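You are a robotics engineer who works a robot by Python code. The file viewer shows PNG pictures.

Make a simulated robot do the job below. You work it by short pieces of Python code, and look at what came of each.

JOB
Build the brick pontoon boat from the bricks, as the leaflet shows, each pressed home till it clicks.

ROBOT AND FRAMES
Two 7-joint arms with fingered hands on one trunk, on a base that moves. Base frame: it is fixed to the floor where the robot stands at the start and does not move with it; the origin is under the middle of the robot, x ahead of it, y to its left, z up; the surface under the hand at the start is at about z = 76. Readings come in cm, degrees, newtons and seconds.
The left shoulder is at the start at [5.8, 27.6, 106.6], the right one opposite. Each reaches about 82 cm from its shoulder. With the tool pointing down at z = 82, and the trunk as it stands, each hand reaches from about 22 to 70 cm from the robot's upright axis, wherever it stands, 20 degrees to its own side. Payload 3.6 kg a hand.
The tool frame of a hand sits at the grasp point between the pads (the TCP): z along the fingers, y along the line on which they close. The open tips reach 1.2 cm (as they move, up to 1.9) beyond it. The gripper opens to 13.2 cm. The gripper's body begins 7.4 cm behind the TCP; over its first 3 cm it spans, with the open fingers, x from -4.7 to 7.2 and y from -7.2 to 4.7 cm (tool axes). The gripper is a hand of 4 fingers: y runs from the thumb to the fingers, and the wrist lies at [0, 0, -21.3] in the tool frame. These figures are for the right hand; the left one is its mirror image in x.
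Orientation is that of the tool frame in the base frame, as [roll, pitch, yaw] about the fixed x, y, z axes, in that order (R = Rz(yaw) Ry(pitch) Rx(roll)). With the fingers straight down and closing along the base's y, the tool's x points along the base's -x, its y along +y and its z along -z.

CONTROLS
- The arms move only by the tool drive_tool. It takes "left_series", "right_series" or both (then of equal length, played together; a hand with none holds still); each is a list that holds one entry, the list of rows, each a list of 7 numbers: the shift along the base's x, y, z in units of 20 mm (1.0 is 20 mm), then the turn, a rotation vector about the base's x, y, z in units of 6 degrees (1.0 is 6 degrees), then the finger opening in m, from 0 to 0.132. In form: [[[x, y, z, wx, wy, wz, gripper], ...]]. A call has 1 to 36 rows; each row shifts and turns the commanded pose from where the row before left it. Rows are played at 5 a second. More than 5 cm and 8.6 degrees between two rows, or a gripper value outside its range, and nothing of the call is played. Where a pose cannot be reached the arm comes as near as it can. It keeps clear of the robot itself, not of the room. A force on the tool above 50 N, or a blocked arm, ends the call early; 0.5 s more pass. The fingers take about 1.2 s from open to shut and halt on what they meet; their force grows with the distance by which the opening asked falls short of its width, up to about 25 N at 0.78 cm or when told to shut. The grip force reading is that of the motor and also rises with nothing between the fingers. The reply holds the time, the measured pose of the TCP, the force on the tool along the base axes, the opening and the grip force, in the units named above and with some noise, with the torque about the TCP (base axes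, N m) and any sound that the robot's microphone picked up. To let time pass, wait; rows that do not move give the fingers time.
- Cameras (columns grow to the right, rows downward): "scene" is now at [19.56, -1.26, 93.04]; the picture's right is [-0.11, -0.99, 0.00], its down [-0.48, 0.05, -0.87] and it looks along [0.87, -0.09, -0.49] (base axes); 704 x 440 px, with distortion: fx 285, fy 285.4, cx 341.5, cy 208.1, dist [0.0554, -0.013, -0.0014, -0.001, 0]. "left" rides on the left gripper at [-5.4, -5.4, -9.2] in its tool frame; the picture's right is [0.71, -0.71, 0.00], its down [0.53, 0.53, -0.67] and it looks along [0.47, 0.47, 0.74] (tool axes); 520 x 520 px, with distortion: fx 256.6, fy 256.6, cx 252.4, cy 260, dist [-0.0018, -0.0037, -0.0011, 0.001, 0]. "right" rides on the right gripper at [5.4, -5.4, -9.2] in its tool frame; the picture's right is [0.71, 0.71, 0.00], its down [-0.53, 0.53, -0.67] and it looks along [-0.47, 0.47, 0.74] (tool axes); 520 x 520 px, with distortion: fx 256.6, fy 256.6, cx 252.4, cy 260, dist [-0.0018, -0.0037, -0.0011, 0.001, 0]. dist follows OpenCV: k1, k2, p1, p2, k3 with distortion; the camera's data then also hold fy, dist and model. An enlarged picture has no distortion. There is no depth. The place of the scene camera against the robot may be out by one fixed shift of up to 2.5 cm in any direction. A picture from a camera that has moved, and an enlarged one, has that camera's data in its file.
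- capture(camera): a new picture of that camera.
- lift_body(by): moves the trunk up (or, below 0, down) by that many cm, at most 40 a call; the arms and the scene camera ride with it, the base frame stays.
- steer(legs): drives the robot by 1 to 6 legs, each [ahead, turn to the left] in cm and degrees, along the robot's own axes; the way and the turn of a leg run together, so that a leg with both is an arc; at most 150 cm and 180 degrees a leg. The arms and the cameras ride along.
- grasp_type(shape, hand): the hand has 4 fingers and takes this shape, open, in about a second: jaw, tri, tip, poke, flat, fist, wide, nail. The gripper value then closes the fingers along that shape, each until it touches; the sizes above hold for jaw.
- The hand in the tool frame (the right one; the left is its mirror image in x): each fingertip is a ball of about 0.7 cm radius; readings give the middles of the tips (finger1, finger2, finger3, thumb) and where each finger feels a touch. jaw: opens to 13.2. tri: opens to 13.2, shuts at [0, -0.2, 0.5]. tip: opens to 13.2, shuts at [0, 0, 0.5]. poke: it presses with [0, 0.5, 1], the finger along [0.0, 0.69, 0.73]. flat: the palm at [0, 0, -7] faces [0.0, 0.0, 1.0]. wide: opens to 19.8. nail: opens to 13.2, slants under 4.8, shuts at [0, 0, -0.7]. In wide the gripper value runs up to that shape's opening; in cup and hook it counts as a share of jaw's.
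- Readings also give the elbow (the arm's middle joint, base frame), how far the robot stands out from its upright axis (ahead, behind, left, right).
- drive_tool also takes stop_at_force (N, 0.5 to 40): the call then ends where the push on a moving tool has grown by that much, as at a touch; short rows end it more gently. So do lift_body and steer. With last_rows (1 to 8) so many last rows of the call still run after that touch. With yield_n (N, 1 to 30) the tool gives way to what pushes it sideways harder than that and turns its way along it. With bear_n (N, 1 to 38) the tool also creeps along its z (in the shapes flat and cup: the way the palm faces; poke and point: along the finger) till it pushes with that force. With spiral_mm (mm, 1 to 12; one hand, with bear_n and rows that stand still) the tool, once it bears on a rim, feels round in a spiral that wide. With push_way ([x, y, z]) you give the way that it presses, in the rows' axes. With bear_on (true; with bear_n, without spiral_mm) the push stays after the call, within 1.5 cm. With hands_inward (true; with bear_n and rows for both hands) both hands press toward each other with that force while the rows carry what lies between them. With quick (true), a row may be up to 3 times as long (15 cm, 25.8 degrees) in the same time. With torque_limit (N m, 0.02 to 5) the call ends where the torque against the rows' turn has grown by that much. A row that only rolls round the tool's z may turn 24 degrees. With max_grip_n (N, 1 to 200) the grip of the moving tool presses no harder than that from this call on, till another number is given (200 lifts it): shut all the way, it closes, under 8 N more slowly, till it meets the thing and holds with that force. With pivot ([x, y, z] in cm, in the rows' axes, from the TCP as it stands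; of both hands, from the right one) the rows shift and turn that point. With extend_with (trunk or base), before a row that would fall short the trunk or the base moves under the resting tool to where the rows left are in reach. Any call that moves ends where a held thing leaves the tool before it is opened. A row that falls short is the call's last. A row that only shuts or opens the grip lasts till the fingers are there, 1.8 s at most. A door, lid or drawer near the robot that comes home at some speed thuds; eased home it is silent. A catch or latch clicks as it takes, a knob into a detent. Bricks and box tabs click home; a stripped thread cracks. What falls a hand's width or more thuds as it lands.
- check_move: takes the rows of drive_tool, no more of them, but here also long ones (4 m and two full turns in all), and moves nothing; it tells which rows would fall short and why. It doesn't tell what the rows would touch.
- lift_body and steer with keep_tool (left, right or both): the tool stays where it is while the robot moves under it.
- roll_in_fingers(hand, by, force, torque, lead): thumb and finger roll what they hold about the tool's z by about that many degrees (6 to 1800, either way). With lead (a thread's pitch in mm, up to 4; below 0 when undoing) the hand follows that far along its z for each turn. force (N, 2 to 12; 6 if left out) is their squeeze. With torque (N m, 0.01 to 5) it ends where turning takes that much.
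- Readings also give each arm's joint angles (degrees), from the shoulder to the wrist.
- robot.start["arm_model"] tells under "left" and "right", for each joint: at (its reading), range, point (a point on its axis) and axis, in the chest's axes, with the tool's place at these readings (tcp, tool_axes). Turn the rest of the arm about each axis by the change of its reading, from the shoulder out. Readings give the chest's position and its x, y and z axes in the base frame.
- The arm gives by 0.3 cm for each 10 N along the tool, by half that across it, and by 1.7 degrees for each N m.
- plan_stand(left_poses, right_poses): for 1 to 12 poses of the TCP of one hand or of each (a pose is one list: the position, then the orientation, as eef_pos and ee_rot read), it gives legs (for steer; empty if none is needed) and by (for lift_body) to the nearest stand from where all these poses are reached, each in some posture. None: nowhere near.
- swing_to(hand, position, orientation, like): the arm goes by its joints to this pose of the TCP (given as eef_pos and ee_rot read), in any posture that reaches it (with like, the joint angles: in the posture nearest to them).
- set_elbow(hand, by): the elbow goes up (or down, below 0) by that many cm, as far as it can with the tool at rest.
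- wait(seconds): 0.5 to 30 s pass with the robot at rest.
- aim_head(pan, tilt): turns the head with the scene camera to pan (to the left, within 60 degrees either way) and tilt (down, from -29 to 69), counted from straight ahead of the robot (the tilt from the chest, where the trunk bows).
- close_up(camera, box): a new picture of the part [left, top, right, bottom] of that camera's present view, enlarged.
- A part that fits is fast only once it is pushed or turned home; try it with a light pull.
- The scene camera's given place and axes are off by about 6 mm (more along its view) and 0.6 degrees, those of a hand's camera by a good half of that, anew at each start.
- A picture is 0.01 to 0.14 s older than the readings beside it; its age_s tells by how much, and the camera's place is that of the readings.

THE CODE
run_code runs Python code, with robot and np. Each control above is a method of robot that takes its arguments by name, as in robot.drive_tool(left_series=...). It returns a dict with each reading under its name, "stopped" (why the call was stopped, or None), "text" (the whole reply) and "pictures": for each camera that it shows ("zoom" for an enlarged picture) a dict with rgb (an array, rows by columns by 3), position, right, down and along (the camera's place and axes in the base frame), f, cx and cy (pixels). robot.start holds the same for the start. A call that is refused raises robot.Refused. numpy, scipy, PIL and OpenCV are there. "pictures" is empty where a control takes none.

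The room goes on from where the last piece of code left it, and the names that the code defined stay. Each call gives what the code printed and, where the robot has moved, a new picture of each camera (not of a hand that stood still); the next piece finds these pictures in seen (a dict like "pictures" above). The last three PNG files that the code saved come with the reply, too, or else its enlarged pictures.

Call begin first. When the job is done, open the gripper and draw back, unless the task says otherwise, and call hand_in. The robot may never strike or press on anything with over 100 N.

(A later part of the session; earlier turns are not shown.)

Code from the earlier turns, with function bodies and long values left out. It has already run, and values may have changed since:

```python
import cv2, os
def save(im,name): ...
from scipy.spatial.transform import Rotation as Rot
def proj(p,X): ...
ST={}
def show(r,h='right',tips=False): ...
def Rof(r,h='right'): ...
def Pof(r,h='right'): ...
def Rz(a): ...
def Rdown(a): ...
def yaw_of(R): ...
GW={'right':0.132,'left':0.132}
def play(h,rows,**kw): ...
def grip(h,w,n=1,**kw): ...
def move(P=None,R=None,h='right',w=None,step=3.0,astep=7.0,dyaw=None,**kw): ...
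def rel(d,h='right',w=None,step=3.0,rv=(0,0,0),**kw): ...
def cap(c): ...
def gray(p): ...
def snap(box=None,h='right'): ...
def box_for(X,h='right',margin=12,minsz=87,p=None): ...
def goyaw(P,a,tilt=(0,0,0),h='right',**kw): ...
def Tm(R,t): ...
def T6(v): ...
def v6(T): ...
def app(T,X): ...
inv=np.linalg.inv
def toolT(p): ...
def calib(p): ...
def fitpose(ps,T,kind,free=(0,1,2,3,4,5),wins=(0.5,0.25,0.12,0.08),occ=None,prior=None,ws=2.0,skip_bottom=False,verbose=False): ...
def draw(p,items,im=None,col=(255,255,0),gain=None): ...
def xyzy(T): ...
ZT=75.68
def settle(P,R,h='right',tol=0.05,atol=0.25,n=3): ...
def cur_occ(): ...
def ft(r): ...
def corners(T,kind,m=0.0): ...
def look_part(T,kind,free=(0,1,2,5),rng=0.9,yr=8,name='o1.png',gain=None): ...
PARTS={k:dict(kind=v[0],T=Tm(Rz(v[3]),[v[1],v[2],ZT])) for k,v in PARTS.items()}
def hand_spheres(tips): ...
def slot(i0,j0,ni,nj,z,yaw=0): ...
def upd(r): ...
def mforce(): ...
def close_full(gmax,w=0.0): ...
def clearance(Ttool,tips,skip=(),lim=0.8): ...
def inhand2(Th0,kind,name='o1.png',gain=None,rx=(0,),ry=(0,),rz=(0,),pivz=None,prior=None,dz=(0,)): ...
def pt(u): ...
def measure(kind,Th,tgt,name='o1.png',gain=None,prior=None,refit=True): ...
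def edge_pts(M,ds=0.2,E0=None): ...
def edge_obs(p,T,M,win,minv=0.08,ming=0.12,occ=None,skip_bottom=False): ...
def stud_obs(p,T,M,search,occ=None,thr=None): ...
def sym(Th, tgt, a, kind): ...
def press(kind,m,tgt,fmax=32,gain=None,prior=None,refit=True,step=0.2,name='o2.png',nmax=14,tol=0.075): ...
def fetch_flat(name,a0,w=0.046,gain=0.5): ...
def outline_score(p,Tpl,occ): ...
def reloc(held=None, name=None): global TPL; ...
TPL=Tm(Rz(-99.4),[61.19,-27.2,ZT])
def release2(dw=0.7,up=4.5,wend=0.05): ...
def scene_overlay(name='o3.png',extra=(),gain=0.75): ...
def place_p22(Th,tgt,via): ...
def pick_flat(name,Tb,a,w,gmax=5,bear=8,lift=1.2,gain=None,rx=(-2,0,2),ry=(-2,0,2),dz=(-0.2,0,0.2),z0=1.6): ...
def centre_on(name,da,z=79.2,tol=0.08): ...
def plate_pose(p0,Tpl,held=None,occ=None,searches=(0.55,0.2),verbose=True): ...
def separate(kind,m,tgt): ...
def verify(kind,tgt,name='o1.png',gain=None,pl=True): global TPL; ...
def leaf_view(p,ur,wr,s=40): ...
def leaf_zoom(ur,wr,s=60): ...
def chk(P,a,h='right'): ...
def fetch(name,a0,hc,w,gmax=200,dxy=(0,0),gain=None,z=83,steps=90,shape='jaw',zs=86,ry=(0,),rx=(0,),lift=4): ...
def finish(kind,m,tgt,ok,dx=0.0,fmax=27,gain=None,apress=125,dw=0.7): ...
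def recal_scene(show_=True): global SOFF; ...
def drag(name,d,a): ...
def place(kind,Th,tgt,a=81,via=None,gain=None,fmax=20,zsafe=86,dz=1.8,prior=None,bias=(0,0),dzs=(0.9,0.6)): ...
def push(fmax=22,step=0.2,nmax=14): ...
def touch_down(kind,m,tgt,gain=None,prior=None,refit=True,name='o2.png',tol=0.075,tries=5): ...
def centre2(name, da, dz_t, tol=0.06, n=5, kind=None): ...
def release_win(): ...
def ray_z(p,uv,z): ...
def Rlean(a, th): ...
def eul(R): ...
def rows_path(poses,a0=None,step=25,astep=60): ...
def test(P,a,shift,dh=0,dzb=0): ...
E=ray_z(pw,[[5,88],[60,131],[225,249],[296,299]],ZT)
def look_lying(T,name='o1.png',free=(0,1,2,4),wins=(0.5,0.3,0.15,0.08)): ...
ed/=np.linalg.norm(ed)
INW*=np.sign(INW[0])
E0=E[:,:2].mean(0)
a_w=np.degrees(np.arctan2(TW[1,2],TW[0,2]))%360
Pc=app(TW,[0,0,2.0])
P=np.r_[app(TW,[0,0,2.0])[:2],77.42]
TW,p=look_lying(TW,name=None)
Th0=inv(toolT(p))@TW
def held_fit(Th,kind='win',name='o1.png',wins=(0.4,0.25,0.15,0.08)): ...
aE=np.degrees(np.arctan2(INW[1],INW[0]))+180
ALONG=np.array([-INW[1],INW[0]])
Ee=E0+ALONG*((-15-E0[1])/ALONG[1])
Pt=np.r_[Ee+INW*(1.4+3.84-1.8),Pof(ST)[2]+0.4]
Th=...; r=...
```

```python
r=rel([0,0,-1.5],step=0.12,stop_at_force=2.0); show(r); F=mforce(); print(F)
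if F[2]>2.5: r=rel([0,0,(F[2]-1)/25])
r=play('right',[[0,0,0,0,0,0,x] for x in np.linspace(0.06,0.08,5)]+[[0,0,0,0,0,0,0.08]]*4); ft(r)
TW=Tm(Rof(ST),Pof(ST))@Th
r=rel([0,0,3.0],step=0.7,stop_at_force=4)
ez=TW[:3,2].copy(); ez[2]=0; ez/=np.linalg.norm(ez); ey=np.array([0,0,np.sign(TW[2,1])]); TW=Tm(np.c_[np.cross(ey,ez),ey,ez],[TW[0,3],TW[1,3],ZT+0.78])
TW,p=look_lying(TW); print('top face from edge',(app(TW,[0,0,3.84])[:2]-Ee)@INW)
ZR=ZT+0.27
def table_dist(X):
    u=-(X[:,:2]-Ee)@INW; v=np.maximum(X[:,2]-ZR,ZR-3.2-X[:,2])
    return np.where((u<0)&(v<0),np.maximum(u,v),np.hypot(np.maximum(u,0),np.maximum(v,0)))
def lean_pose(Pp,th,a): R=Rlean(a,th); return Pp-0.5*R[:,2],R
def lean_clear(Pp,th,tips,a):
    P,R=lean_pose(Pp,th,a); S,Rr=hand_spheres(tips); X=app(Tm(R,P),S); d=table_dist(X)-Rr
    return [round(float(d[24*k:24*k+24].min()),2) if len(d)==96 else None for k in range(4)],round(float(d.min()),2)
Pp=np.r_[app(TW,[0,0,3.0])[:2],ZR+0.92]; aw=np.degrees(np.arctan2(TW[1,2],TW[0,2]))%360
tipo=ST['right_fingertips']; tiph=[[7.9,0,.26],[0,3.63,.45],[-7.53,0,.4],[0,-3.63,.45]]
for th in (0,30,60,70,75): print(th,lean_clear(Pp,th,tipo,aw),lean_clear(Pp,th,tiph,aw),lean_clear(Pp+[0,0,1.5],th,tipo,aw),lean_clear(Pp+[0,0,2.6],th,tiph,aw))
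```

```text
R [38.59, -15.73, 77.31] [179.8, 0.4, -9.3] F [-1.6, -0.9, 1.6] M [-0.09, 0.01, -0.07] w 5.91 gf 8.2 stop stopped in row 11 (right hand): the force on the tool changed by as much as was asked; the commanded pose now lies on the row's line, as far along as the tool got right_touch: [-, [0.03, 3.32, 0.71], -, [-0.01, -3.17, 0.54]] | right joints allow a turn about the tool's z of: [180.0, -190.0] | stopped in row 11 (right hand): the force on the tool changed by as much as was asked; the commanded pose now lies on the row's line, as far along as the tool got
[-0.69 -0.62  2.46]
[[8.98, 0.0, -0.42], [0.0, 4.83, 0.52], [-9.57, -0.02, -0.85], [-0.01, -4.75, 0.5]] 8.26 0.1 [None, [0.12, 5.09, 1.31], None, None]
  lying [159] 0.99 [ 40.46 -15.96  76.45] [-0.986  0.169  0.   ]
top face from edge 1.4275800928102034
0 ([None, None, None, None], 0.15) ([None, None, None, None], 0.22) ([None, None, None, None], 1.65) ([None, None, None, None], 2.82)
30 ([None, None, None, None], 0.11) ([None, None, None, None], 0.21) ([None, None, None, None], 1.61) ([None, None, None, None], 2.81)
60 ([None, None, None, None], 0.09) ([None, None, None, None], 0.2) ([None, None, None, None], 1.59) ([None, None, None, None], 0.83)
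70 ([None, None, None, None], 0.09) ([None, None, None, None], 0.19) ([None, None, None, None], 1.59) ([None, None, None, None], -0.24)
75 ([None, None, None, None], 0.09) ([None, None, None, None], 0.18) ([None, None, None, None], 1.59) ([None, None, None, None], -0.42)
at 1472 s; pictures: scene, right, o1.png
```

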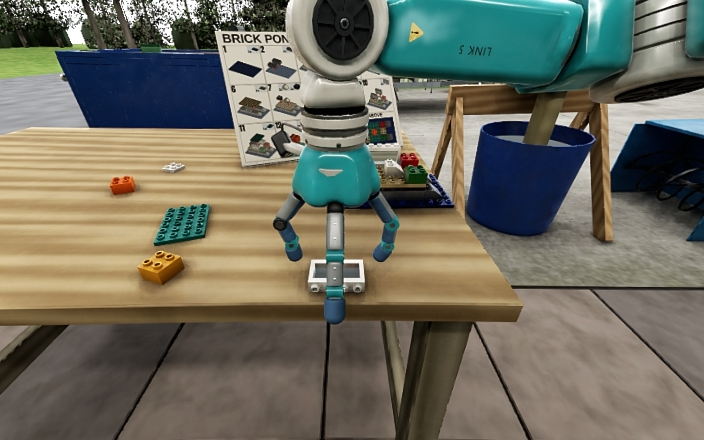

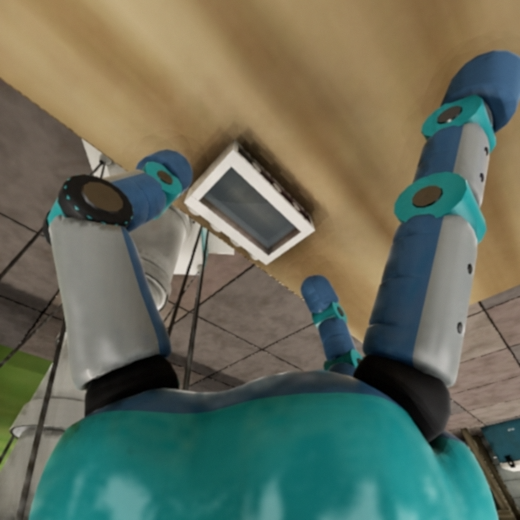

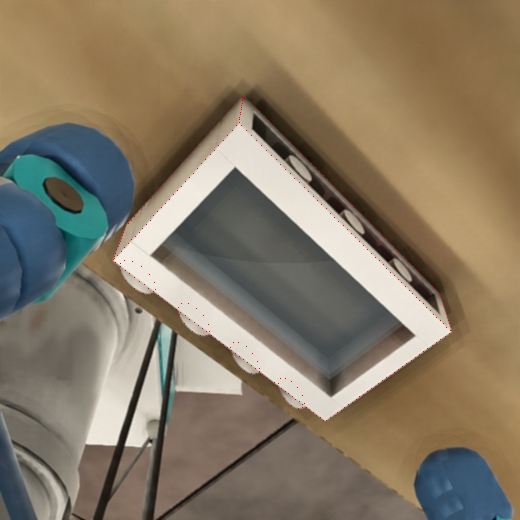

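```python
def lean_rows(path,a,w,dth=4.0,step=0.8):
    # path: list of (pinch point, lean); starts from the measured pose
    P0=Pof(ST); Ra=Rof(ST); rows=[]; Pp0=P0+0.5*Ra[:,2]; th0=np.degrees(np.arctan2(Ra[2,0],-Ra[2,2]))
    for Pp1,th1 in path:
        n=int(max(1,np.ceil(abs(th1-th0)/dth),np.ceil(np.linalg.norm(Pp1-Pp0)/step)))
        for k in range(1,n+1):
            P,R=lean_pose(Pp0+(Pp1-Pp0)*k/n,th0+(th1-th0)*k/n,a)
            rows.append(list((P-P0)/2)+list(Rot.from_matrix(R@Ra.T).as_rotvec(degrees=True)/6)+[w]); P0,Ra=P,R
        Pp0,th0=Pp1,th1
    return [[float(v) for v in x] for x in rows]
def cm(rows): return robot.check_move(right_series=[rows[:36]])['text'].split('right fingertips')[0].strip()[:300]
print(cm(lean_rows([(Pp+[0,0,2.0],40),(Pp+[0,0,1.2],72),(Pp,72),(Pp+[0,0,0.6],72),(Pp+[0,0,3],40),(Pp+[0,0,3.5]+np.r_[INW*6,0],-14)],aw,0.08,dth=8,step=2)))
r=play('right',lean_rows([(Pp+[0,0,2.0],40)],aw,0.08),stop_at_force=4); show(r); print(r['right_joint angles'],r['right_elbow'])
save(cap('scene')['rgb'],'o1.png')
if not r['stopped']:
    r=play('right',lean_rows([(Pp+[0,0,1.3],72)],aw,0.08),stop_at_force=4); show(r); print(r['right_joint angles'],r['right_elbow'])
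    TW,p=look_lying(TW,name='o2.png'); print(xyzy(inv(toolT(p))@TW))
```

```text
every row is in reach
R [37.13, -15.26, 79.3] [-179.5, -40.1, -10.0] F [0.2, -0.9, -0.3] M [-0.01, 0.03, -0.03] w 7.95 gf 0.0 stop None right joints allow a turn about the tool's z of: [130.0, -270.0]
[54.1, 42.0, -85.2, 127.5, -154.4, 113.6, 45.1] [39.8, -36.52, 100.3]
R [36.84, -15.25, 78.35] [179.7, -72.0, -9.7] F [0.5, -0.6, -0.4] M [-0.01, -0.01, 0.02] w 7.95 gf 0.0 stop None right joints allow a turn about the tool's z of: [70.0, -70.0]
[84.0, 8.2, -133.7, 111.2, -128.5, 115.3, 93.6] [35.14, -15.61, 107.56]
  lying [148] 0.96 [ 40.69 -16.    76.68] [-0.986  0.168  0.   ]
[  -0.36    0.05    4.24 -162.     -0.34   89.99]
at 1478 s; pictures: scene, right, o1.png, o2.png
```

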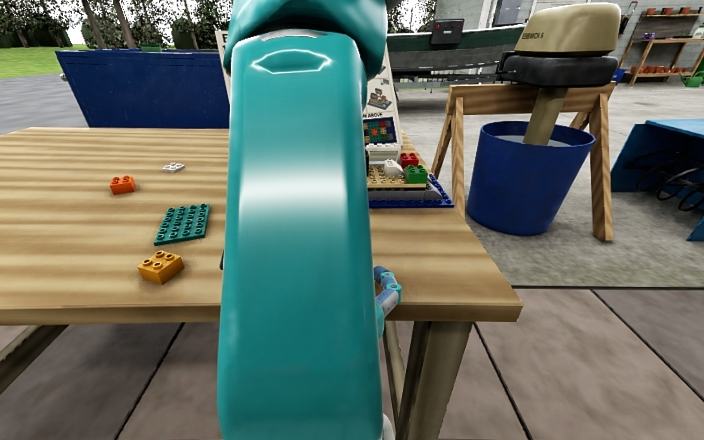

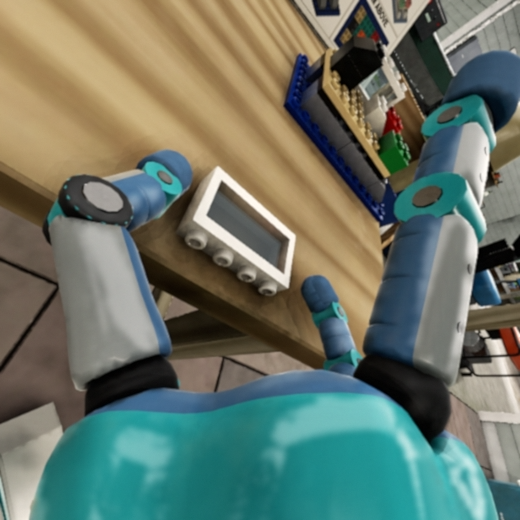

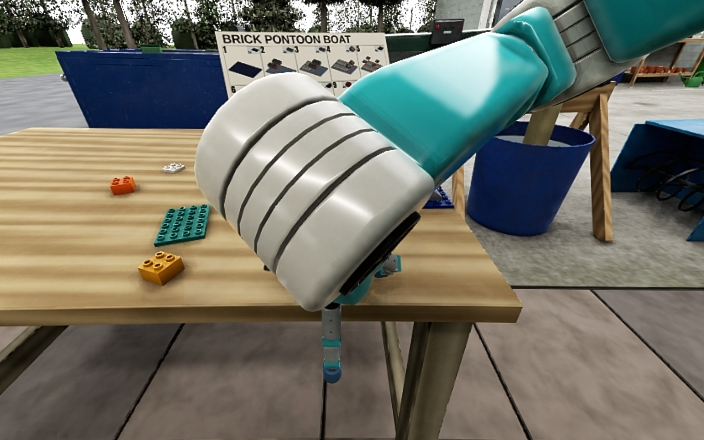

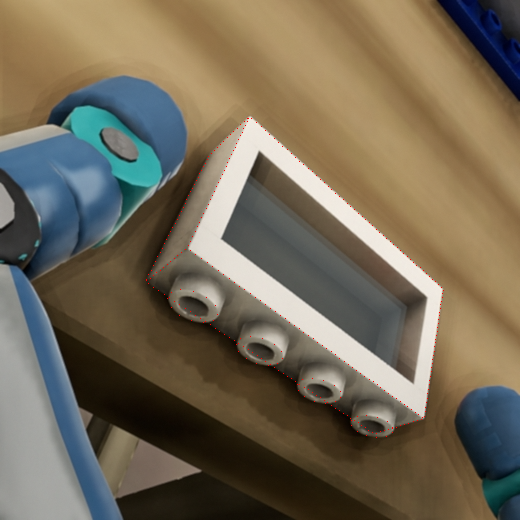

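```python
def pinch_in_win(Th): return app(inv(Th),[0,0,0.77])
for k in range(4):
    Th0=inv(toolT(p))@TW; q=pinch_in_win(Th0); sg=np.sign(TW[2,1]); e=TW[:3,:3]@(np.array([0,0.13*sg,3.0])-q); print('pinch in window',q.round(2),e.round(2))
    if np.linalg.norm(e)<0.13: break
    r=rel(e*0.85,step=0.25,stop_at_force=2.5); show(r)
    TW,p=look_lying(TW,name=None)
    if r['stopped']: break
Th0=inv(toolT(p))@TW; print(pinch_in_win(Th0).round(2),ST['last'].get('right_touch'))
```

```text
pinch in window [-0.07  1.41  3.19] [ 0.18 -0.1  -1.28]
R [37.17, -15.53, 77.21] [179.7, -72.0, -9.7] F [0.8, 0.0, 0.0] M [0.0, 0.0, 0.02] w 7.95 gf 0.0 stop None right joints allow a turn about the tool's z of: [80.0, -40.0]
  lying [148] 0.94 [ 40.78 -16.07  76.64] [-0.986  0.167  0.   ]
pinch in window [0.06 0.32 2.94] [-0.05  0.07 -0.19]
R [37.08, -15.38, 77.16] [179.7, -72.0, -9.7] F [-0.3, 0.3, 1.0] M [-0.01, 0.01, 0.0] w 7.95 gf 0.1 stop None right joints allow a turn about the tool's z of: [80.0, -40.0]
  lying [148] 0.97 [ 40.74 -16.02  76.81] [-0.986  0.168  0.   ]
pinch in window [-0.01  0.11  3.  ] [-0.   -0.01  0.02]
[-0.01  0.11  3.  ] None
at 1481 s; pictures: scene, right, 3179_zoom.png, 3183_zoom.png
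```

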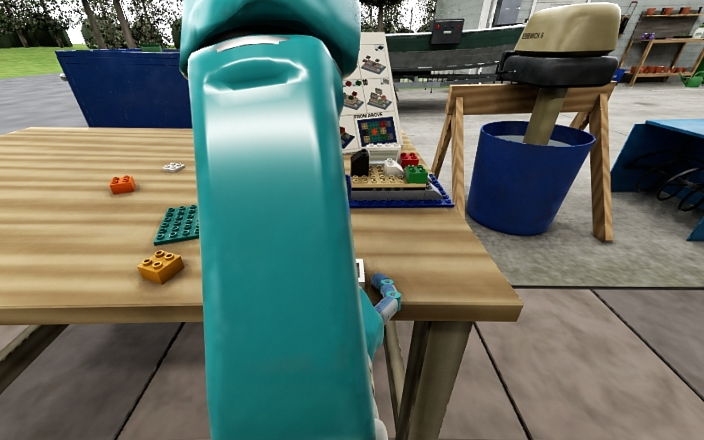

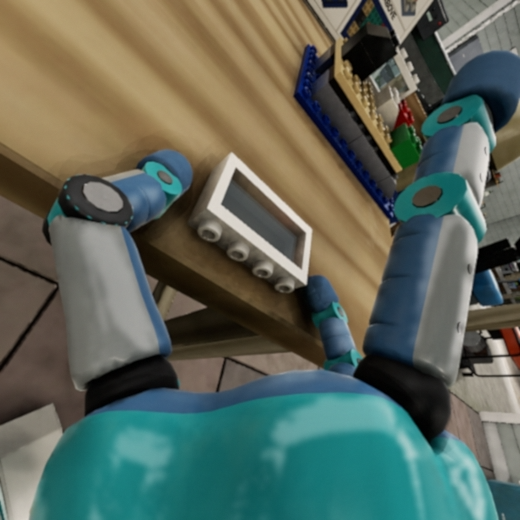

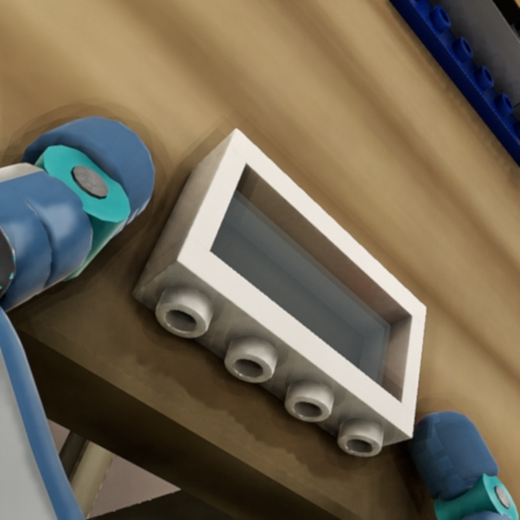

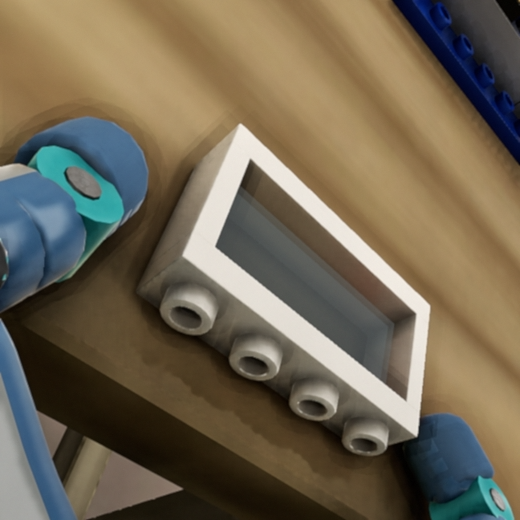

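```python
r=close_full(10); print(r.get('right_mean force'))
r=rel([0,0,0.6],step=0.2,stop_at_force=4); show(r); r=upd(robot.wait(seconds=1.5)); ft(r)
Th=held_fit(Th0); print(pinch_in_win(Th).round(2))
```

```text
[[8.6, 0.01, 0.1], [0.1, 3.54, 0.56], [-7.66, 0.01, 0.38], [-0.03, -3.51, 0.51]] 5.84 10.1 [None, [-0.11, 3.23, 0.52], None, [-0.03, -3.17, 0.53]]
[-0.18, -0.13, -0.07]
R [37.09, -15.39, 77.53] [179.6, -72.0, -9.7] F [0.7, -0.6, -0.9] M [0.01, 0.03, 0.02] w 5.84 gf 10.0 stop None right_touch: [-, [0.0, 3.24, 0.52], -, [0.0, -3.22, 0.53]] | right joints allow a turn about the tool's z of: [80.0, -40.0]
[[8.6, 0.01, 0.1], [0.1, 3.54, 0.56], [-7.66, 0.01, 0.38], [-0.03, -3.51, 0.51]] 5.84 9.8 [None, [-0.03, 3.27, 0.57], None, [-0.1, -3.12, 0.53]]
  held [109] [4] 0.96 [   0.82    0.01    3.62 -162.12   -0.43   90.28] change [ 0.03  0.    0.04 -0.12 -0.07 -0.27]
[-0.03  0.1   2.96]
at 1486 s; pictures: scene, right, o1.png
```

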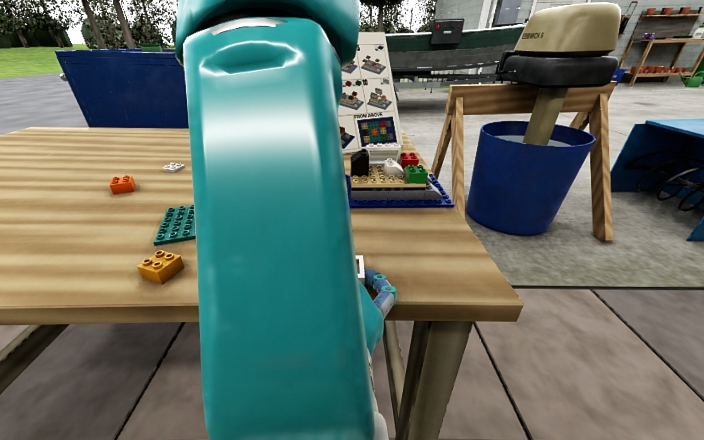

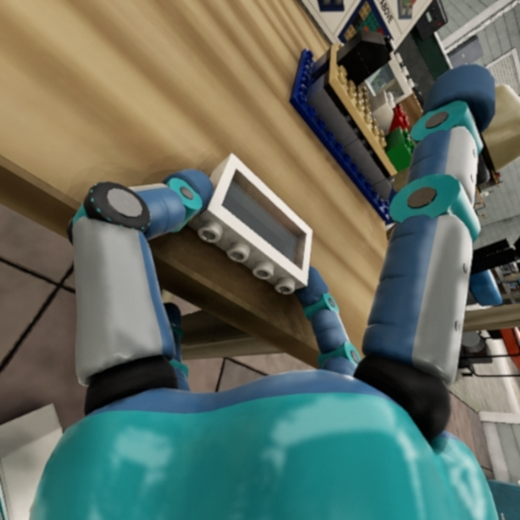

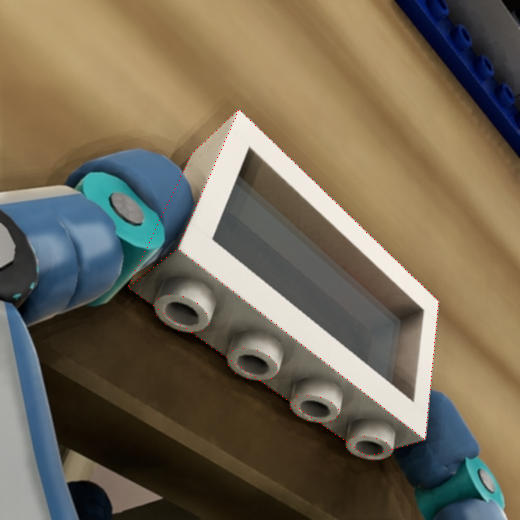

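```python
P1=Pof(ST)+0.5*Rof(ST)[:,2]; print('pinch height',P1[2]-ZR,'from edge',(P1[:2]-Ee)@INW)
up=lambda z,u=0: np.r_[P1[:2]+INW*u,ZR+z]
path=[(up(2.3),58),(up(3.4),40),(up(3.9,0.5),18),(up(3.9,3),0),(up(3.9,5),-13)]
Thr=Th.copy(); Thr[2,3]-=0.27; tips=ST['right_fingertips']; prev=(P1,72)
for Pq,th in path:
    out=[]
    for s in np.linspace(0.2,1,5):
        Pm=prev[0]+(Pq-prev[0])*s; tm=prev[1]+(th-prev[1])*s; P,R=lean_pose(Pm,tm,aw)
        out.append((lean_clear(Pm,tm,tips,aw)[1],round(float(corners(Tm(R,P)@Thr,'win',0)[:,2].min()-ZR),2)))
    print(th,out); prev=(Pq,th)
print(cm(lean_rows(path,aw,0.0,dth=8,step=2)))
```

```text
pinch height 1.4254952680756077 from edge 2.3165285948090677
58 [(0.82, 0.56), (0.99, 0.59), (1.14, 0.63), (1.26, 0.66), (1.32, 0.71)]
40 [(1.53, 0.76), (1.87, 0.83), (2.18, 0.9), (2.4, 0.97), (2.62, 1.06)]
18 [(2.72, 1.01), (2.83, 0.97), (2.93, 0.95), (3.03, 0.95), (3.12, 0.96)]
0 [(3.12, 0.91), (3.11, 0.86), (3.1, 0.82), (3.1, 0.8), (3.09, 0.79)]
-13 [(3.09, 0.79), (2.77, 0.8), (2.38, 0.81), (1.99, 0.83), (1.61, 0.86)]
every row is in reach
at 1486 s; pictures: scene
```

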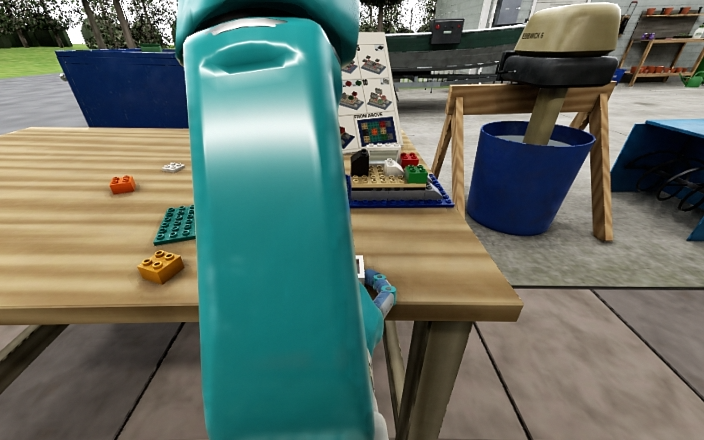

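```python
path=[(up(2.3),58),(up(3.4),40),(up(3.9,0.5),18),(up(3.9,3),0),(up(3.9,5),-15)]
for seg in path:
    r=play('right',lean_rows([seg],aw,0.0,dth=3.0),stop_at_force=4)
    print(seg[1],r['right_eef_pos'],r['right_grip_width'],r['right_contact_force'],r['stopped'],r['right_joint angles'])
    if r['stopped'] or r['right_grip_width']<5: break
Th=held_fit(Th); T=Tm(Rof(ST),Pof(ST))@Th; print(xyzy(T))
```

```text
58 [37.11, -15.51, 78.57] 5.84 [0.8, -0.1, -0.6] None [93.8, 12.5, -134.3, 120.0, -126.7, 98.1, 94.2]
40 [37.24, -15.32, 79.73] 5.84 [0.3, 0.3, -0.6] None [99.8, 27.1, -130.2, 127.3, -128.1, 80.5, 84.1]
18 [37.93, -15.51, 80.35] 5.84 [-0.5, -0.6, 0.5] None [101.8, 45.9, -127.3, 126.7, -120.3, 57.2, 61.8]
0 [40.4, -16.03, 80.44] 5.83 [-0.2, 0.4, -0.5] None [98.4, 57.4, -122.9, 115.2, -92.1, 45.6, 23.5]
-15 [42.71, -16.18, 80.35] 5.83 [-0.3, 0.1, 0.4] None [89.9, 61.2, -114.5, 100.7, -66.2, 51.1, -8.2]
  held [105] [4] 0.99 [   0.83    0.02    3.63 -162.01   -0.48   90.37] change [ 0.01  0.01 -0.02  0.11  0.02 -0.1 ]
[  42.58  -16.19   76.61    3.19    0.47 -100.1 ]
at 1495 s; pictures: scene, right, o1.png
```

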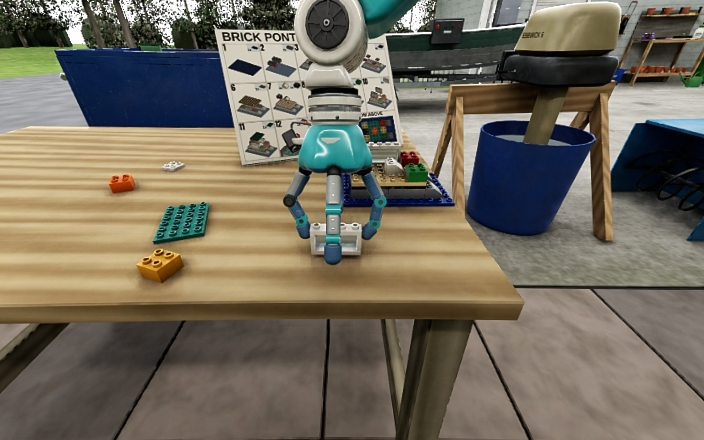

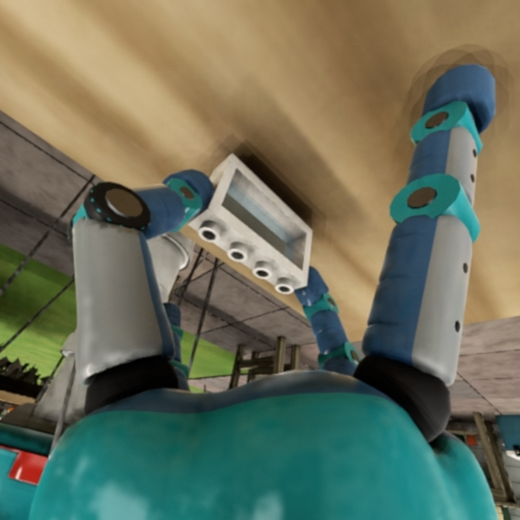

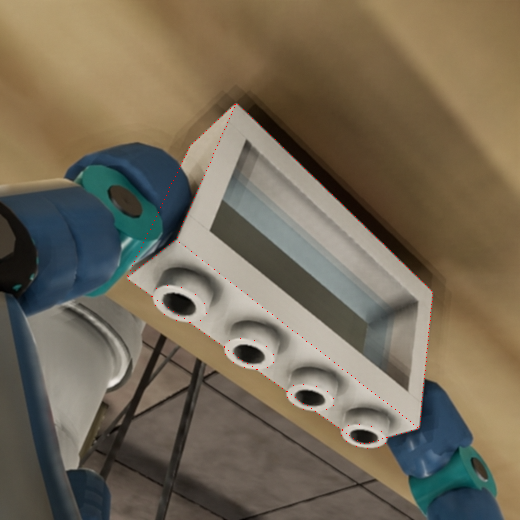

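```python
r=rel([4.0,2.7,0],step=0.8,stop_at_force=4); show(r)
r=rel([0,0,-1.4],step=0.1,stop_at_force=2.0); show(r); F=mforce(); print(F); ft(ST['last'])
Th=held_fit(Th,name=None); T=Tm(Rof(ST),Pof(ST))@Th; print(xyzy(T))
if r['stopped']:
    if F[2]>2.0: r=rel([0,0,(F[2]-0.8)/25])
    r=play('right',[[0,0,0,0,0,0,x] for x in np.linspace(0.06,0.082,7)]+[[0,0,0,0,0,0,0.082]]*4); ft(r)
    r=rel([0,0,4.0],step=0.7,stop_at_force=4); r=goyaw(Pof(ST)+[0,0,1],aw); show(r)
    PARTS['w1']['used']=False
    Tb,p=look_part(Tm(Rz(xyzy(T)[5]),[T[0,3],T[1,3],ZT]),'win',name='o1.png'); PARTS['w1']['T']=Tb
```

```text
R [46.77, -13.61, 80.25] [-179.9, 14.8, -9.6] F [0.2, -0.2, -0.6] M [0.01, 0.01, 0.04] w 5.83 gf 10.3 stop None right_touch: [-, [-0.01, 3.19, 0.57], -, [-0.01, -3.19, 0.54]] | right joints allow a turn about the tool's z of: [210.0, -160.0]
R [46.74, -13.56, 79.44] [180.0, 14.8, -9.6] F [-0.3, 0.2, 0.8] M [0.01, 0.01, -0.01] w 5.84 gf 10.1 stop stopped in row 11 (right hand): the force on the tool changed by as much as was asked; the commanded pose now lies on the row's line, as far along as the tool got right_touch: [-, [-0.05, 3.26, 0.39], -, [0.0, -3.2, 0.49]] | right joints allow a turn about the tool's z of: [210.0, -160.0] | stopped in row 11 (right hand): the force on the tool changed by as much as was asked; the commanded pose now lies on the row's line, as far along as the tool got
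[0.13 0.31 0.56]
[[8.6, 0.01, 0.1], [0.1, 3.54, 0.56], [-7.66, 0.01, 0.38], [-0.03, -3.51, 0.51]] 5.84 10.8 [None, [-0.09, 3.26, 0.52], None, [0.03, -3.19, 0.42]]
  held [103] [4] 0.99 [   0.76    0.03    3.64 -163.28   -0.02   90.37] change [ 0.01 -0.07  0.01 -1.27 -0.45  0.14]
[ 46.55 -13.56  75.74   1.92  -0.08 -99.96]
[[9.22, 0.0, -0.59], [0.03, 4.7, 0.52], [-9.17, -0.06, -0.56], [0.0, -4.66, 0.49]] 8.1 0.0 None
R [46.73, -13.46, 84.4] [-179.7, 0.0, -9.6] F [-0.5, -0.5, -0.2] M [0.0, 0.01, 0.0] w 8.13 gf 0.0 stop None right joints allow a turn about the tool's z of: [180.0, -180.0]
win {'ne': [126], 'ns': [4], 'med': 0.028, 'inl': 0.98}
[  46.61  -13.53   75.76    0.      0.   -100.07]
at 1509 s; pictures: scene, right, o1.png
```

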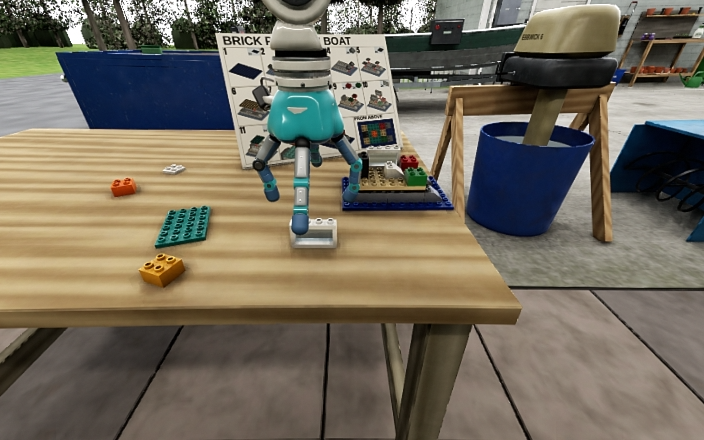

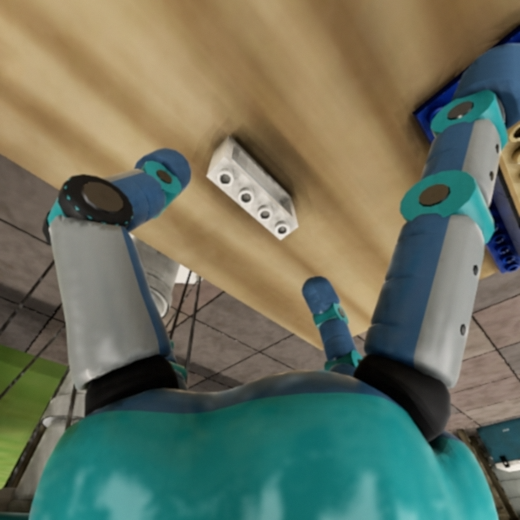

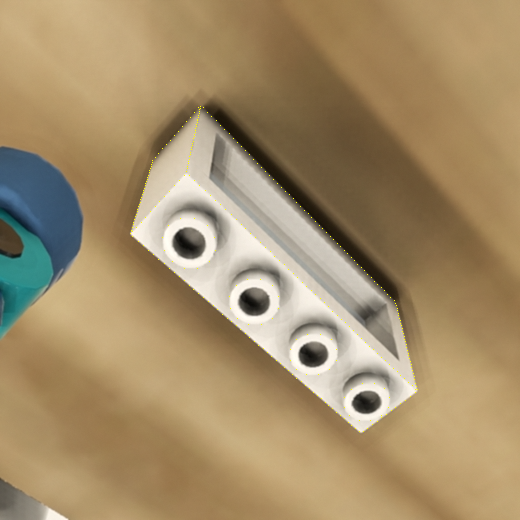

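```python
r=rel([0,0,6.5],step=2); r=upd(robot.grasp_type(shape='jaw',hand='right')); GW['right']=0.132
r=goyaw([42,-20,91],171,w=0.08); show(r)
r=upd(robot.steer(legs=[[15,0]])); show(r); print(r['robot x, y, heading'],r['right_joint angles'],r['right_elbow'],r['chest position'])
r=upd(robot.aim_head(pan=-48,tilt=28))
print(chk([46.6,-13.5,80],170)); print(chk([46.6,-13.5,86],170)); print(chk([56.8,-27,84],171)); print(chk([56.8,-27,90],171))
```

```text
R [42.03, -20.03, 91.13] [-179.9, 0.0, -9.0] F [-0.3, 0.3, 0.6] M [-0.03, 0.0, 0.02] w 8.76 gf 0.1 stop None right joints allow a turn about the tool's z of: [170.0, -180.0]
R [55.32, -12.05, 91.13] [-180.0, 0.1, -8.9] F [0.3, 0.7, 0.5] M [0.0, -0.02, 0.03] w 8.03 gf 0.1 stop None 
[6.54, -6.42, 31.5] [107.8, 75.4, -117.2, 122.7, -81.1, 59.2, 9.9] [52.57, -36.93, 126.98] [7.28, -5.73, 113.46]
[46.6, -13.5, 80] 170 every row is in reach
True
[46.6, -13.5, 86] 170 every row is in reach
True
[56.8, -27, 84] 171 every row is in reach
True
[56.8, -27, 90] 171 every row is in reach
True
at 1515 s; pictures: scene, right, left
```

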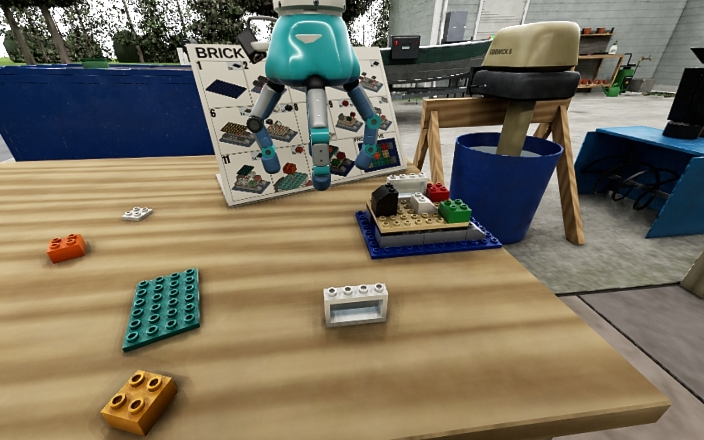

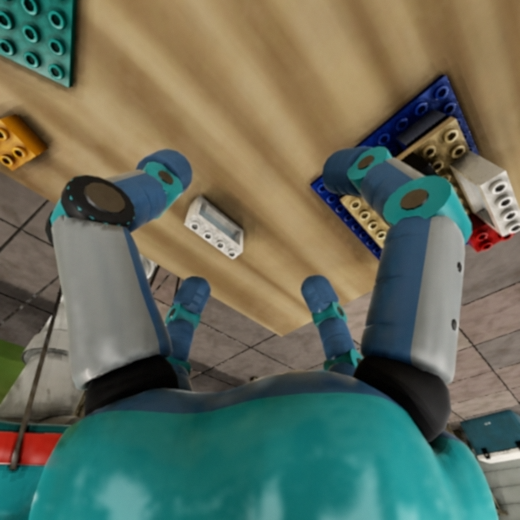

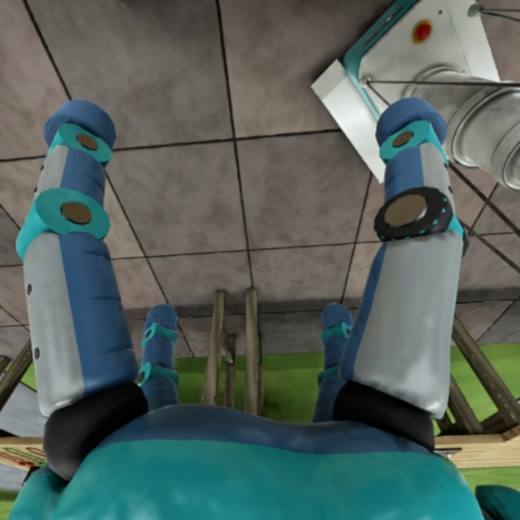

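```python
r=goyaw([57,-26,90.5],171,w=0.08); show(r)
print(reloc(name='o1.png'),xyzy(TPL)); recal_scene(); scene_overlay('o2.png')
Tb=PARTS['w1']['T']; r=goyaw(np.r_[Tb[:2,3],89],170); r=goyaw(np.r_[Tb[:2,3],83],170,step=2); show(r)
Tb,p=look_part(Tb,'win',name=None)
if xyzy(Tb)[5]<0: Tb=Tb@Tm(Rz(180),[0,0,0])
PARTS['w1']['T']=Tb
Tb,d=centre2('w1',90,6.0,tol=0.15,n=2)
Tb,d=centre2('w1',90,4.15,n=7)
show(ST['last']); print(ST['right_fingertips'])
```

```text
R [56.9, -25.85, 90.31] [180.0, 0.2, -9.0] F [0.1, 0.1, 0.0] M [0.03, -0.05, -0.01] w 8.03 gf 0.1 stop None right joints allow a turn about the tool's z of: [180.0, -160.0]
  plate n=36/36 med=0.07 [ 60.21 -29.32  75.55  -0.22   0.05 -99.04]  outline [((0, 0), 133), ((1, 0), 103), ((0, 1), 86)]
(0, 0) [ 60.21 -29.32  75.68   0.     0.   -99.04]
  scene shift [-0.05 -0.07  0.  ] [-0.978  0.834  1.406]
  scene 47 0.11
R [46.58, -13.59, 83.16] [179.9, 0.1, -10.0] F [0.9, 0.4, -0.6] M [-0.01, -0.02, -0.01] w 8.03 gf 0.0 stop None right joints allow a turn about the tool's z of: [140.0, -220.0]
win {'ne': [122], 'ns': [4], 'med': 0.027, 'inl': 0.99}
[  46.58  -13.45   75.81    0.      0.   -100.22]
win {'ne': [123], 'ns': [4], 'med': 0.025, 'inl': 0.98}
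[ 46.58 -13.45  75.8    0.     0.    79.82]
  in tool [ -0.04  -0.13   7.39 180.     0.   -89.82] e [-0.02  0.14 -1.39] -0.18
win {'ne': [125], 'ns': [4], 'med': 0.026, 'inl': 0.98}
[ 46.5  -13.4   75.7    0.     0.    79.77]
  in tool [  0.02  -0.09   6.19 179.9    0.1  -89.77] e [ 0.02  0.08 -0.19] -0.23
win {'ne': [119], 'ns': [4], 'med': 0.025, 'inl': 0.99}
[ 46.5  -13.56  75.68   0.     0.    79.88]
  in tool [ -0.03  -0.03   6.02 179.8   -0.   -90.28] e [-0.04  0.04 -1.87] 0.28
win {'ne': [120], 'ns': [4], 'med': 0.031, 'inl': 0.99}
[ 46.55 -13.53  75.69   0.     0.    79.9 ]
  in tool [ -0.06   0.06   4.4  179.9   -0.1  -89.8 ] e [-0.08 -0.04 -0.25] -0.2
win {'ne': [115], 'ns': [4], 'med': 0.02, 'inl': 0.99}
[ 46.53 -13.51  75.88   0.     0.    79.99]
  in tool [ -0.02  -0.06   4.12 179.8   -0.   -90.29] e [-0.02  0.06  0.03] 0.29
win {'ne': [119], 'ns': [4], 'med': 0.028, 'inl': 0.98}
[ 46.57 -13.44  75.75   0.     0.    79.72]
  in tool [  0.03  -0.     4.15 179.8    0.1  -89.72] e [ 0.02 -0.01 -0.  ] -0.28
R [46.55, -13.43, 79.9] [179.9, 0.2, -10.0] F [0.9, -0.2, -0.2] M [0.05, 0.0, 0.01] w 8.03 gf 0.0 stop None left_mean force: [0.0, 0.07, 0.07] | right_mean force: [0.14, 0.17, -0.01]
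[[4.6, 0.01, 0.59], [0.0, 4.61, 0.48], [-4.72, 0.03, 0.48], [0.03, -4.71, 0.55]]
at 1527 s; pictures: scene, right, o1.png, o2.png
```

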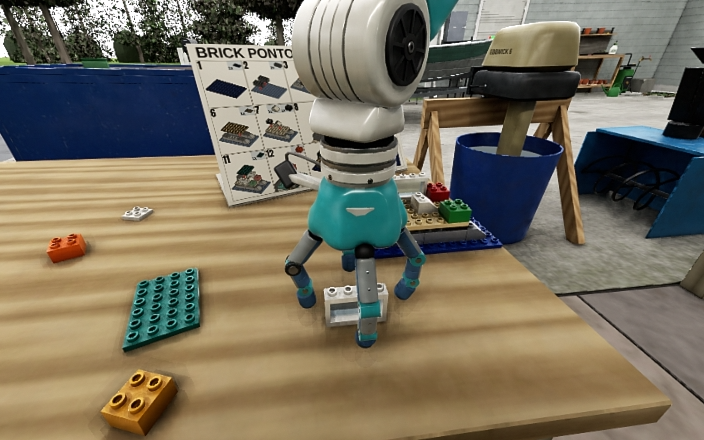

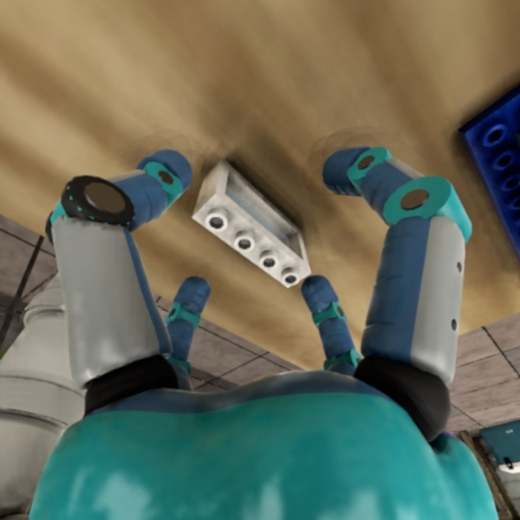

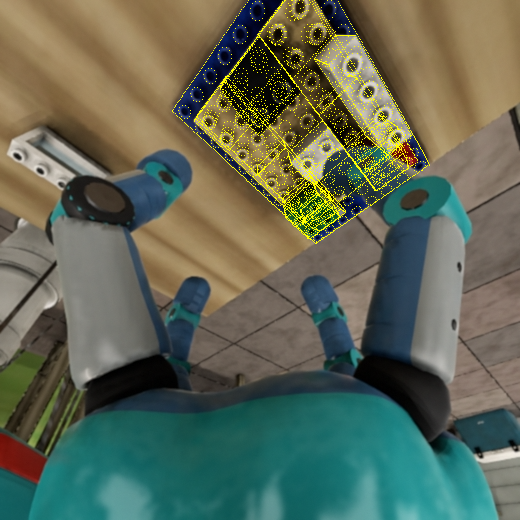

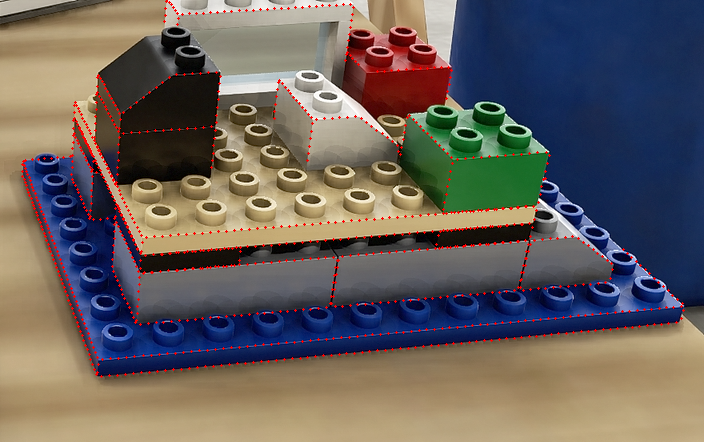

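```python
Th0=d.copy(); WG=0.052
r=close_full(16,w=WG)
r=rel([0,0,0.8],step=0.3); r=upd(robot.wait(seconds=2.0)); ft(r)
PARTS['w1']['used']=True
Th=inhand2(Th0,'win',name=None,rx=(-6,0,6))
r=play('right',[[0.5,0,0,0,0,0,WG],[-0.5,0,0,0,0,0,WG],[0,0.5,0,0,0,0,WG],[0,-0.5,0,0,0,0,WG]]*2); r=upd(robot.wait(seconds=4.0)); ft(r)
Th=inhand2(Th,'win',name='o1.png')
```

```text
[[2.24, 0.0, 0.32], [0.04, 3.72, 0.54], [-2.38, 0.02, 0.31], [0.08, -3.51, 0.6]] 5.25 4.1 [None, [-0.07, 3.21, 0.51], None, [0.02, -3.18, 0.61]]
[[2.72, 0.03, 0.4], [0.01, 3.73, 0.56], [-2.79, -0.01, 0.4], [-0.01, -3.63, 0.57]] 5.41 4.9 [None, [0.07, 3.15, 0.6], None, [0.06, -3.11, 0.7]]
in hand 111.4 [4] 0.99 [  0.04   0.08   4.15 179.82  -0.08 -89.69] change [-0.08 -0.    0.01  0.02  0.19 -0.02]
[[2.75, -0.01, 0.39], [-0.02, 3.71, 0.63], [-2.75, 0.01, 0.43], [-0.05, -3.6, 0.64]] 5.38 5.8 [None, [-0.01, 3.22, 0.61], None, [0.01, -3.15, 0.64]]
in hand 113.5 [4] 0.99 [  0.03   0.08   4.16 179.84  -0.05 -89.69] change [-0.01  0.   -0.01  0.02 -0.03 -0.  ]
at 1549 s; pictures: scene, right, o1.png
```

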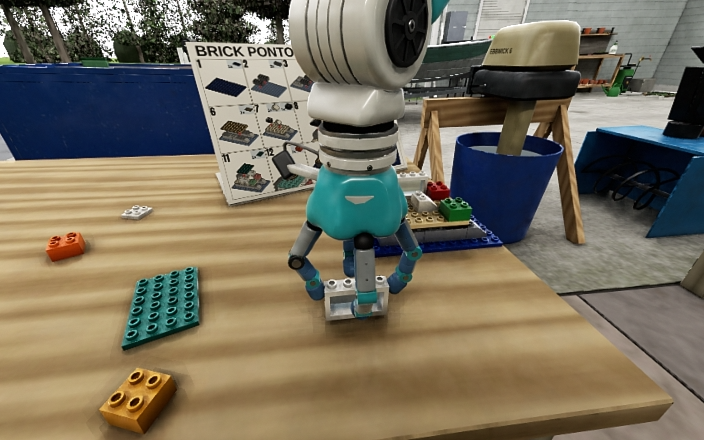

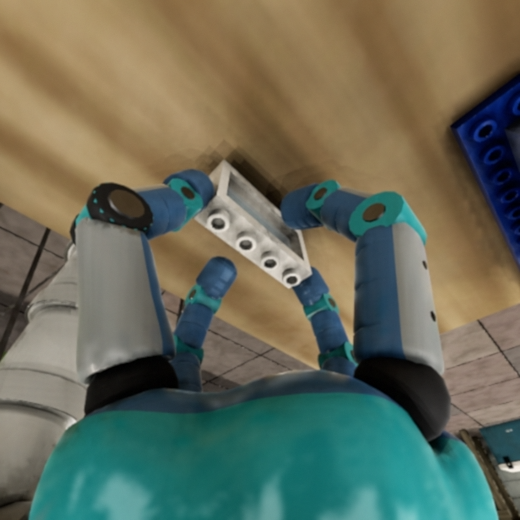

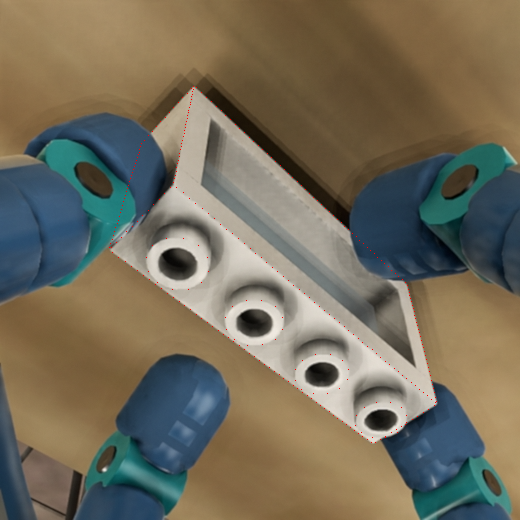

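```python
for WG in (0.049,0.046):
    r=grip('right',WG,n=8,max_grip_n=16); r=upd(robot.wait(seconds=1.0)); ft(r)
    if r['right_finger_force']>13 or abs(r['right_fingertips'][0][0])<2.0: break
r=upd(robot.wait(seconds=3.0)); ft(r)
Th=inhand2(Th,'win',name='o1.png')
```

```text
[[1.97, 0.0, 0.22], [0.06, 3.62, 0.51], [-2.08, -0.01, 0.13], [0.0, -3.56, 0.57]] 5.18 9.1 [None, [-0.02, 3.15, 0.56], None, [-0.02, -3.15, 0.52]]
[[1.81, -0.04, 0.17], [0.06, 3.62, 0.51], [-1.93, 0.02, 0.11], [0.06, -3.47, 0.62]] 5.11 8.9 [None, [-0.03, 3.17, 0.51], None, [0.02, -3.05, 0.61]]
in hand 106.9 [4] 0.98 [  0.03   0.08   4.14 179.82   0.03 -89.67] change [ 0.01 -0.    0.01 -0.03 -0.08 -0.02]
at 1556 s; pictures: scene, o1.png
```

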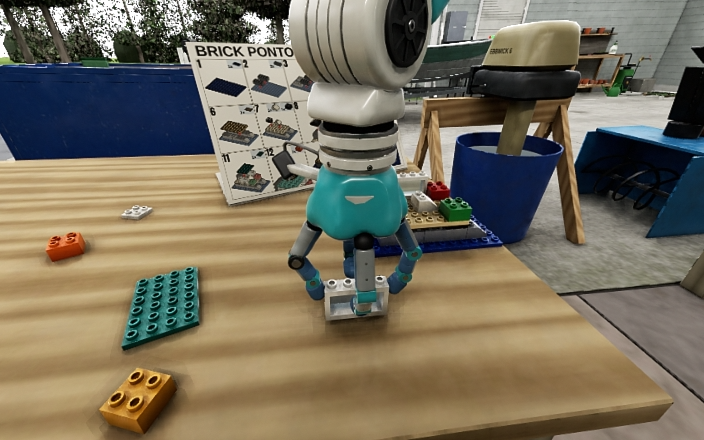

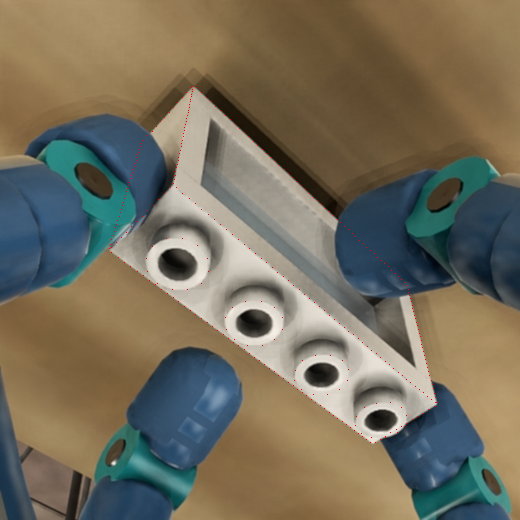

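```python
def held_ok():
    t=ST['last'].get('right_touch'); ok=(not ST['last']['stopped']) and t is not None and t[1] is not None and t[3] is not None
    if not ok: print('HOLD/STOP',ST['last']['stopped'],t)
    return ok
tgt=slot(3,1,4,1,3.84); Th=sym(Th,tgt,171,'win')
def toolfor(dx,dy,dz): return TPL@tgt@T6(np.array([dx,dy,dz,0,0,0.]))@inv(Th)
for q in ((-0.6,-5,1.5),(-0.6,-2,1.5),(-0.6,0,1.5),(0,0,0)):
    Tt=toolfor(*q); Tt[2,3]-=0.27; print(q,clearance(Tt,ST['right_fingertips'],skip=['w1'],lim=1.2))
T1=toolfor(-0.6,-6,-2.5)
r=goyaw(T1[:3,3],yaw_of(T1[:3,:3])%360,step=1.2); show(r)
if held_ok():
    T1=toolfor(-0.6,-6,1.5); r=move(T1[:3,3],T1[:3,:3],step=1.2); 
    if held_ok():
        T1=toolfor(-0.6,0,1.5); r=move(T1[:3,3],T1[:3,:3],step=0.6,stop_at_force=3); show(r)
        if held_ok():
            print(reloc(held=('win',Th)),xyzy(TPL)); m=measure('win',Th,tgt,name='o2.png'); separate('win',m,tgt)
```

```text
(-0.6, -5, 1.5) {}
(-0.6, -2, 1.5) {}
(-0.6, 0, 1.5) {}
(0, 0, 0) {'B12slope': 0.9, 'B16b22': 0.15}
R [50.62, -25.67, 81.06] [179.9, -0.3, -8.9] F [-0.5, -1.1, -0.8] M [-0.03, 0.04, 0.0] w 5.14 gf 7.2 stop None right_touch: [-, [-0.03, 3.21, 0.48], -, [0.01, -3.15, 0.63]] | right joints allow a turn about the tool's z of: [160.0, -180.0]
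R [56.58, -26.45, 85.19] [180.0, 0.6, -8.7] F [0.3, -0.4, -0.6] M [0.0, 0.01, 0.02] w 5.12 gf 7.2 stop None right_touch: [-, [0.04, 3.18, 0.57], -, [-0.05, -3.21, 0.62]] | right joints allow a turn about the tool's z of: [180.0, -160.0]
  plate n=25/28 med=0.11 [ 60.25 -29.31  75.66  -0.1   -0.06 -99.01]  outline [((0, 0), 99), ((0, -1), 62), ((-1, 0), 57)]
(0, 0) [ 60.25 -29.31  75.68   0.     0.   -99.01]
  plate n=25/28 med=0.09 [ 60.25 -29.31  75.67  -0.1   -0.07 -99.  ] scene n=30 0.11
    held [96, 93] [4, 2] 0.94 [   0.05    0.05    4.14 -179.79    0.14   90.23]  ERR [-0.61 -0.11  1.57 -0.19 -0.07  0.08]
    hand 1.0 [-0.61 -0.11  1.56 -0.24 -0.01  0.02]
    scene 1.0 [-0.56  0.01  1.51  0.37 -0.23 -0.35]
at 1564 s; pictures: scene, right, o2.png
```

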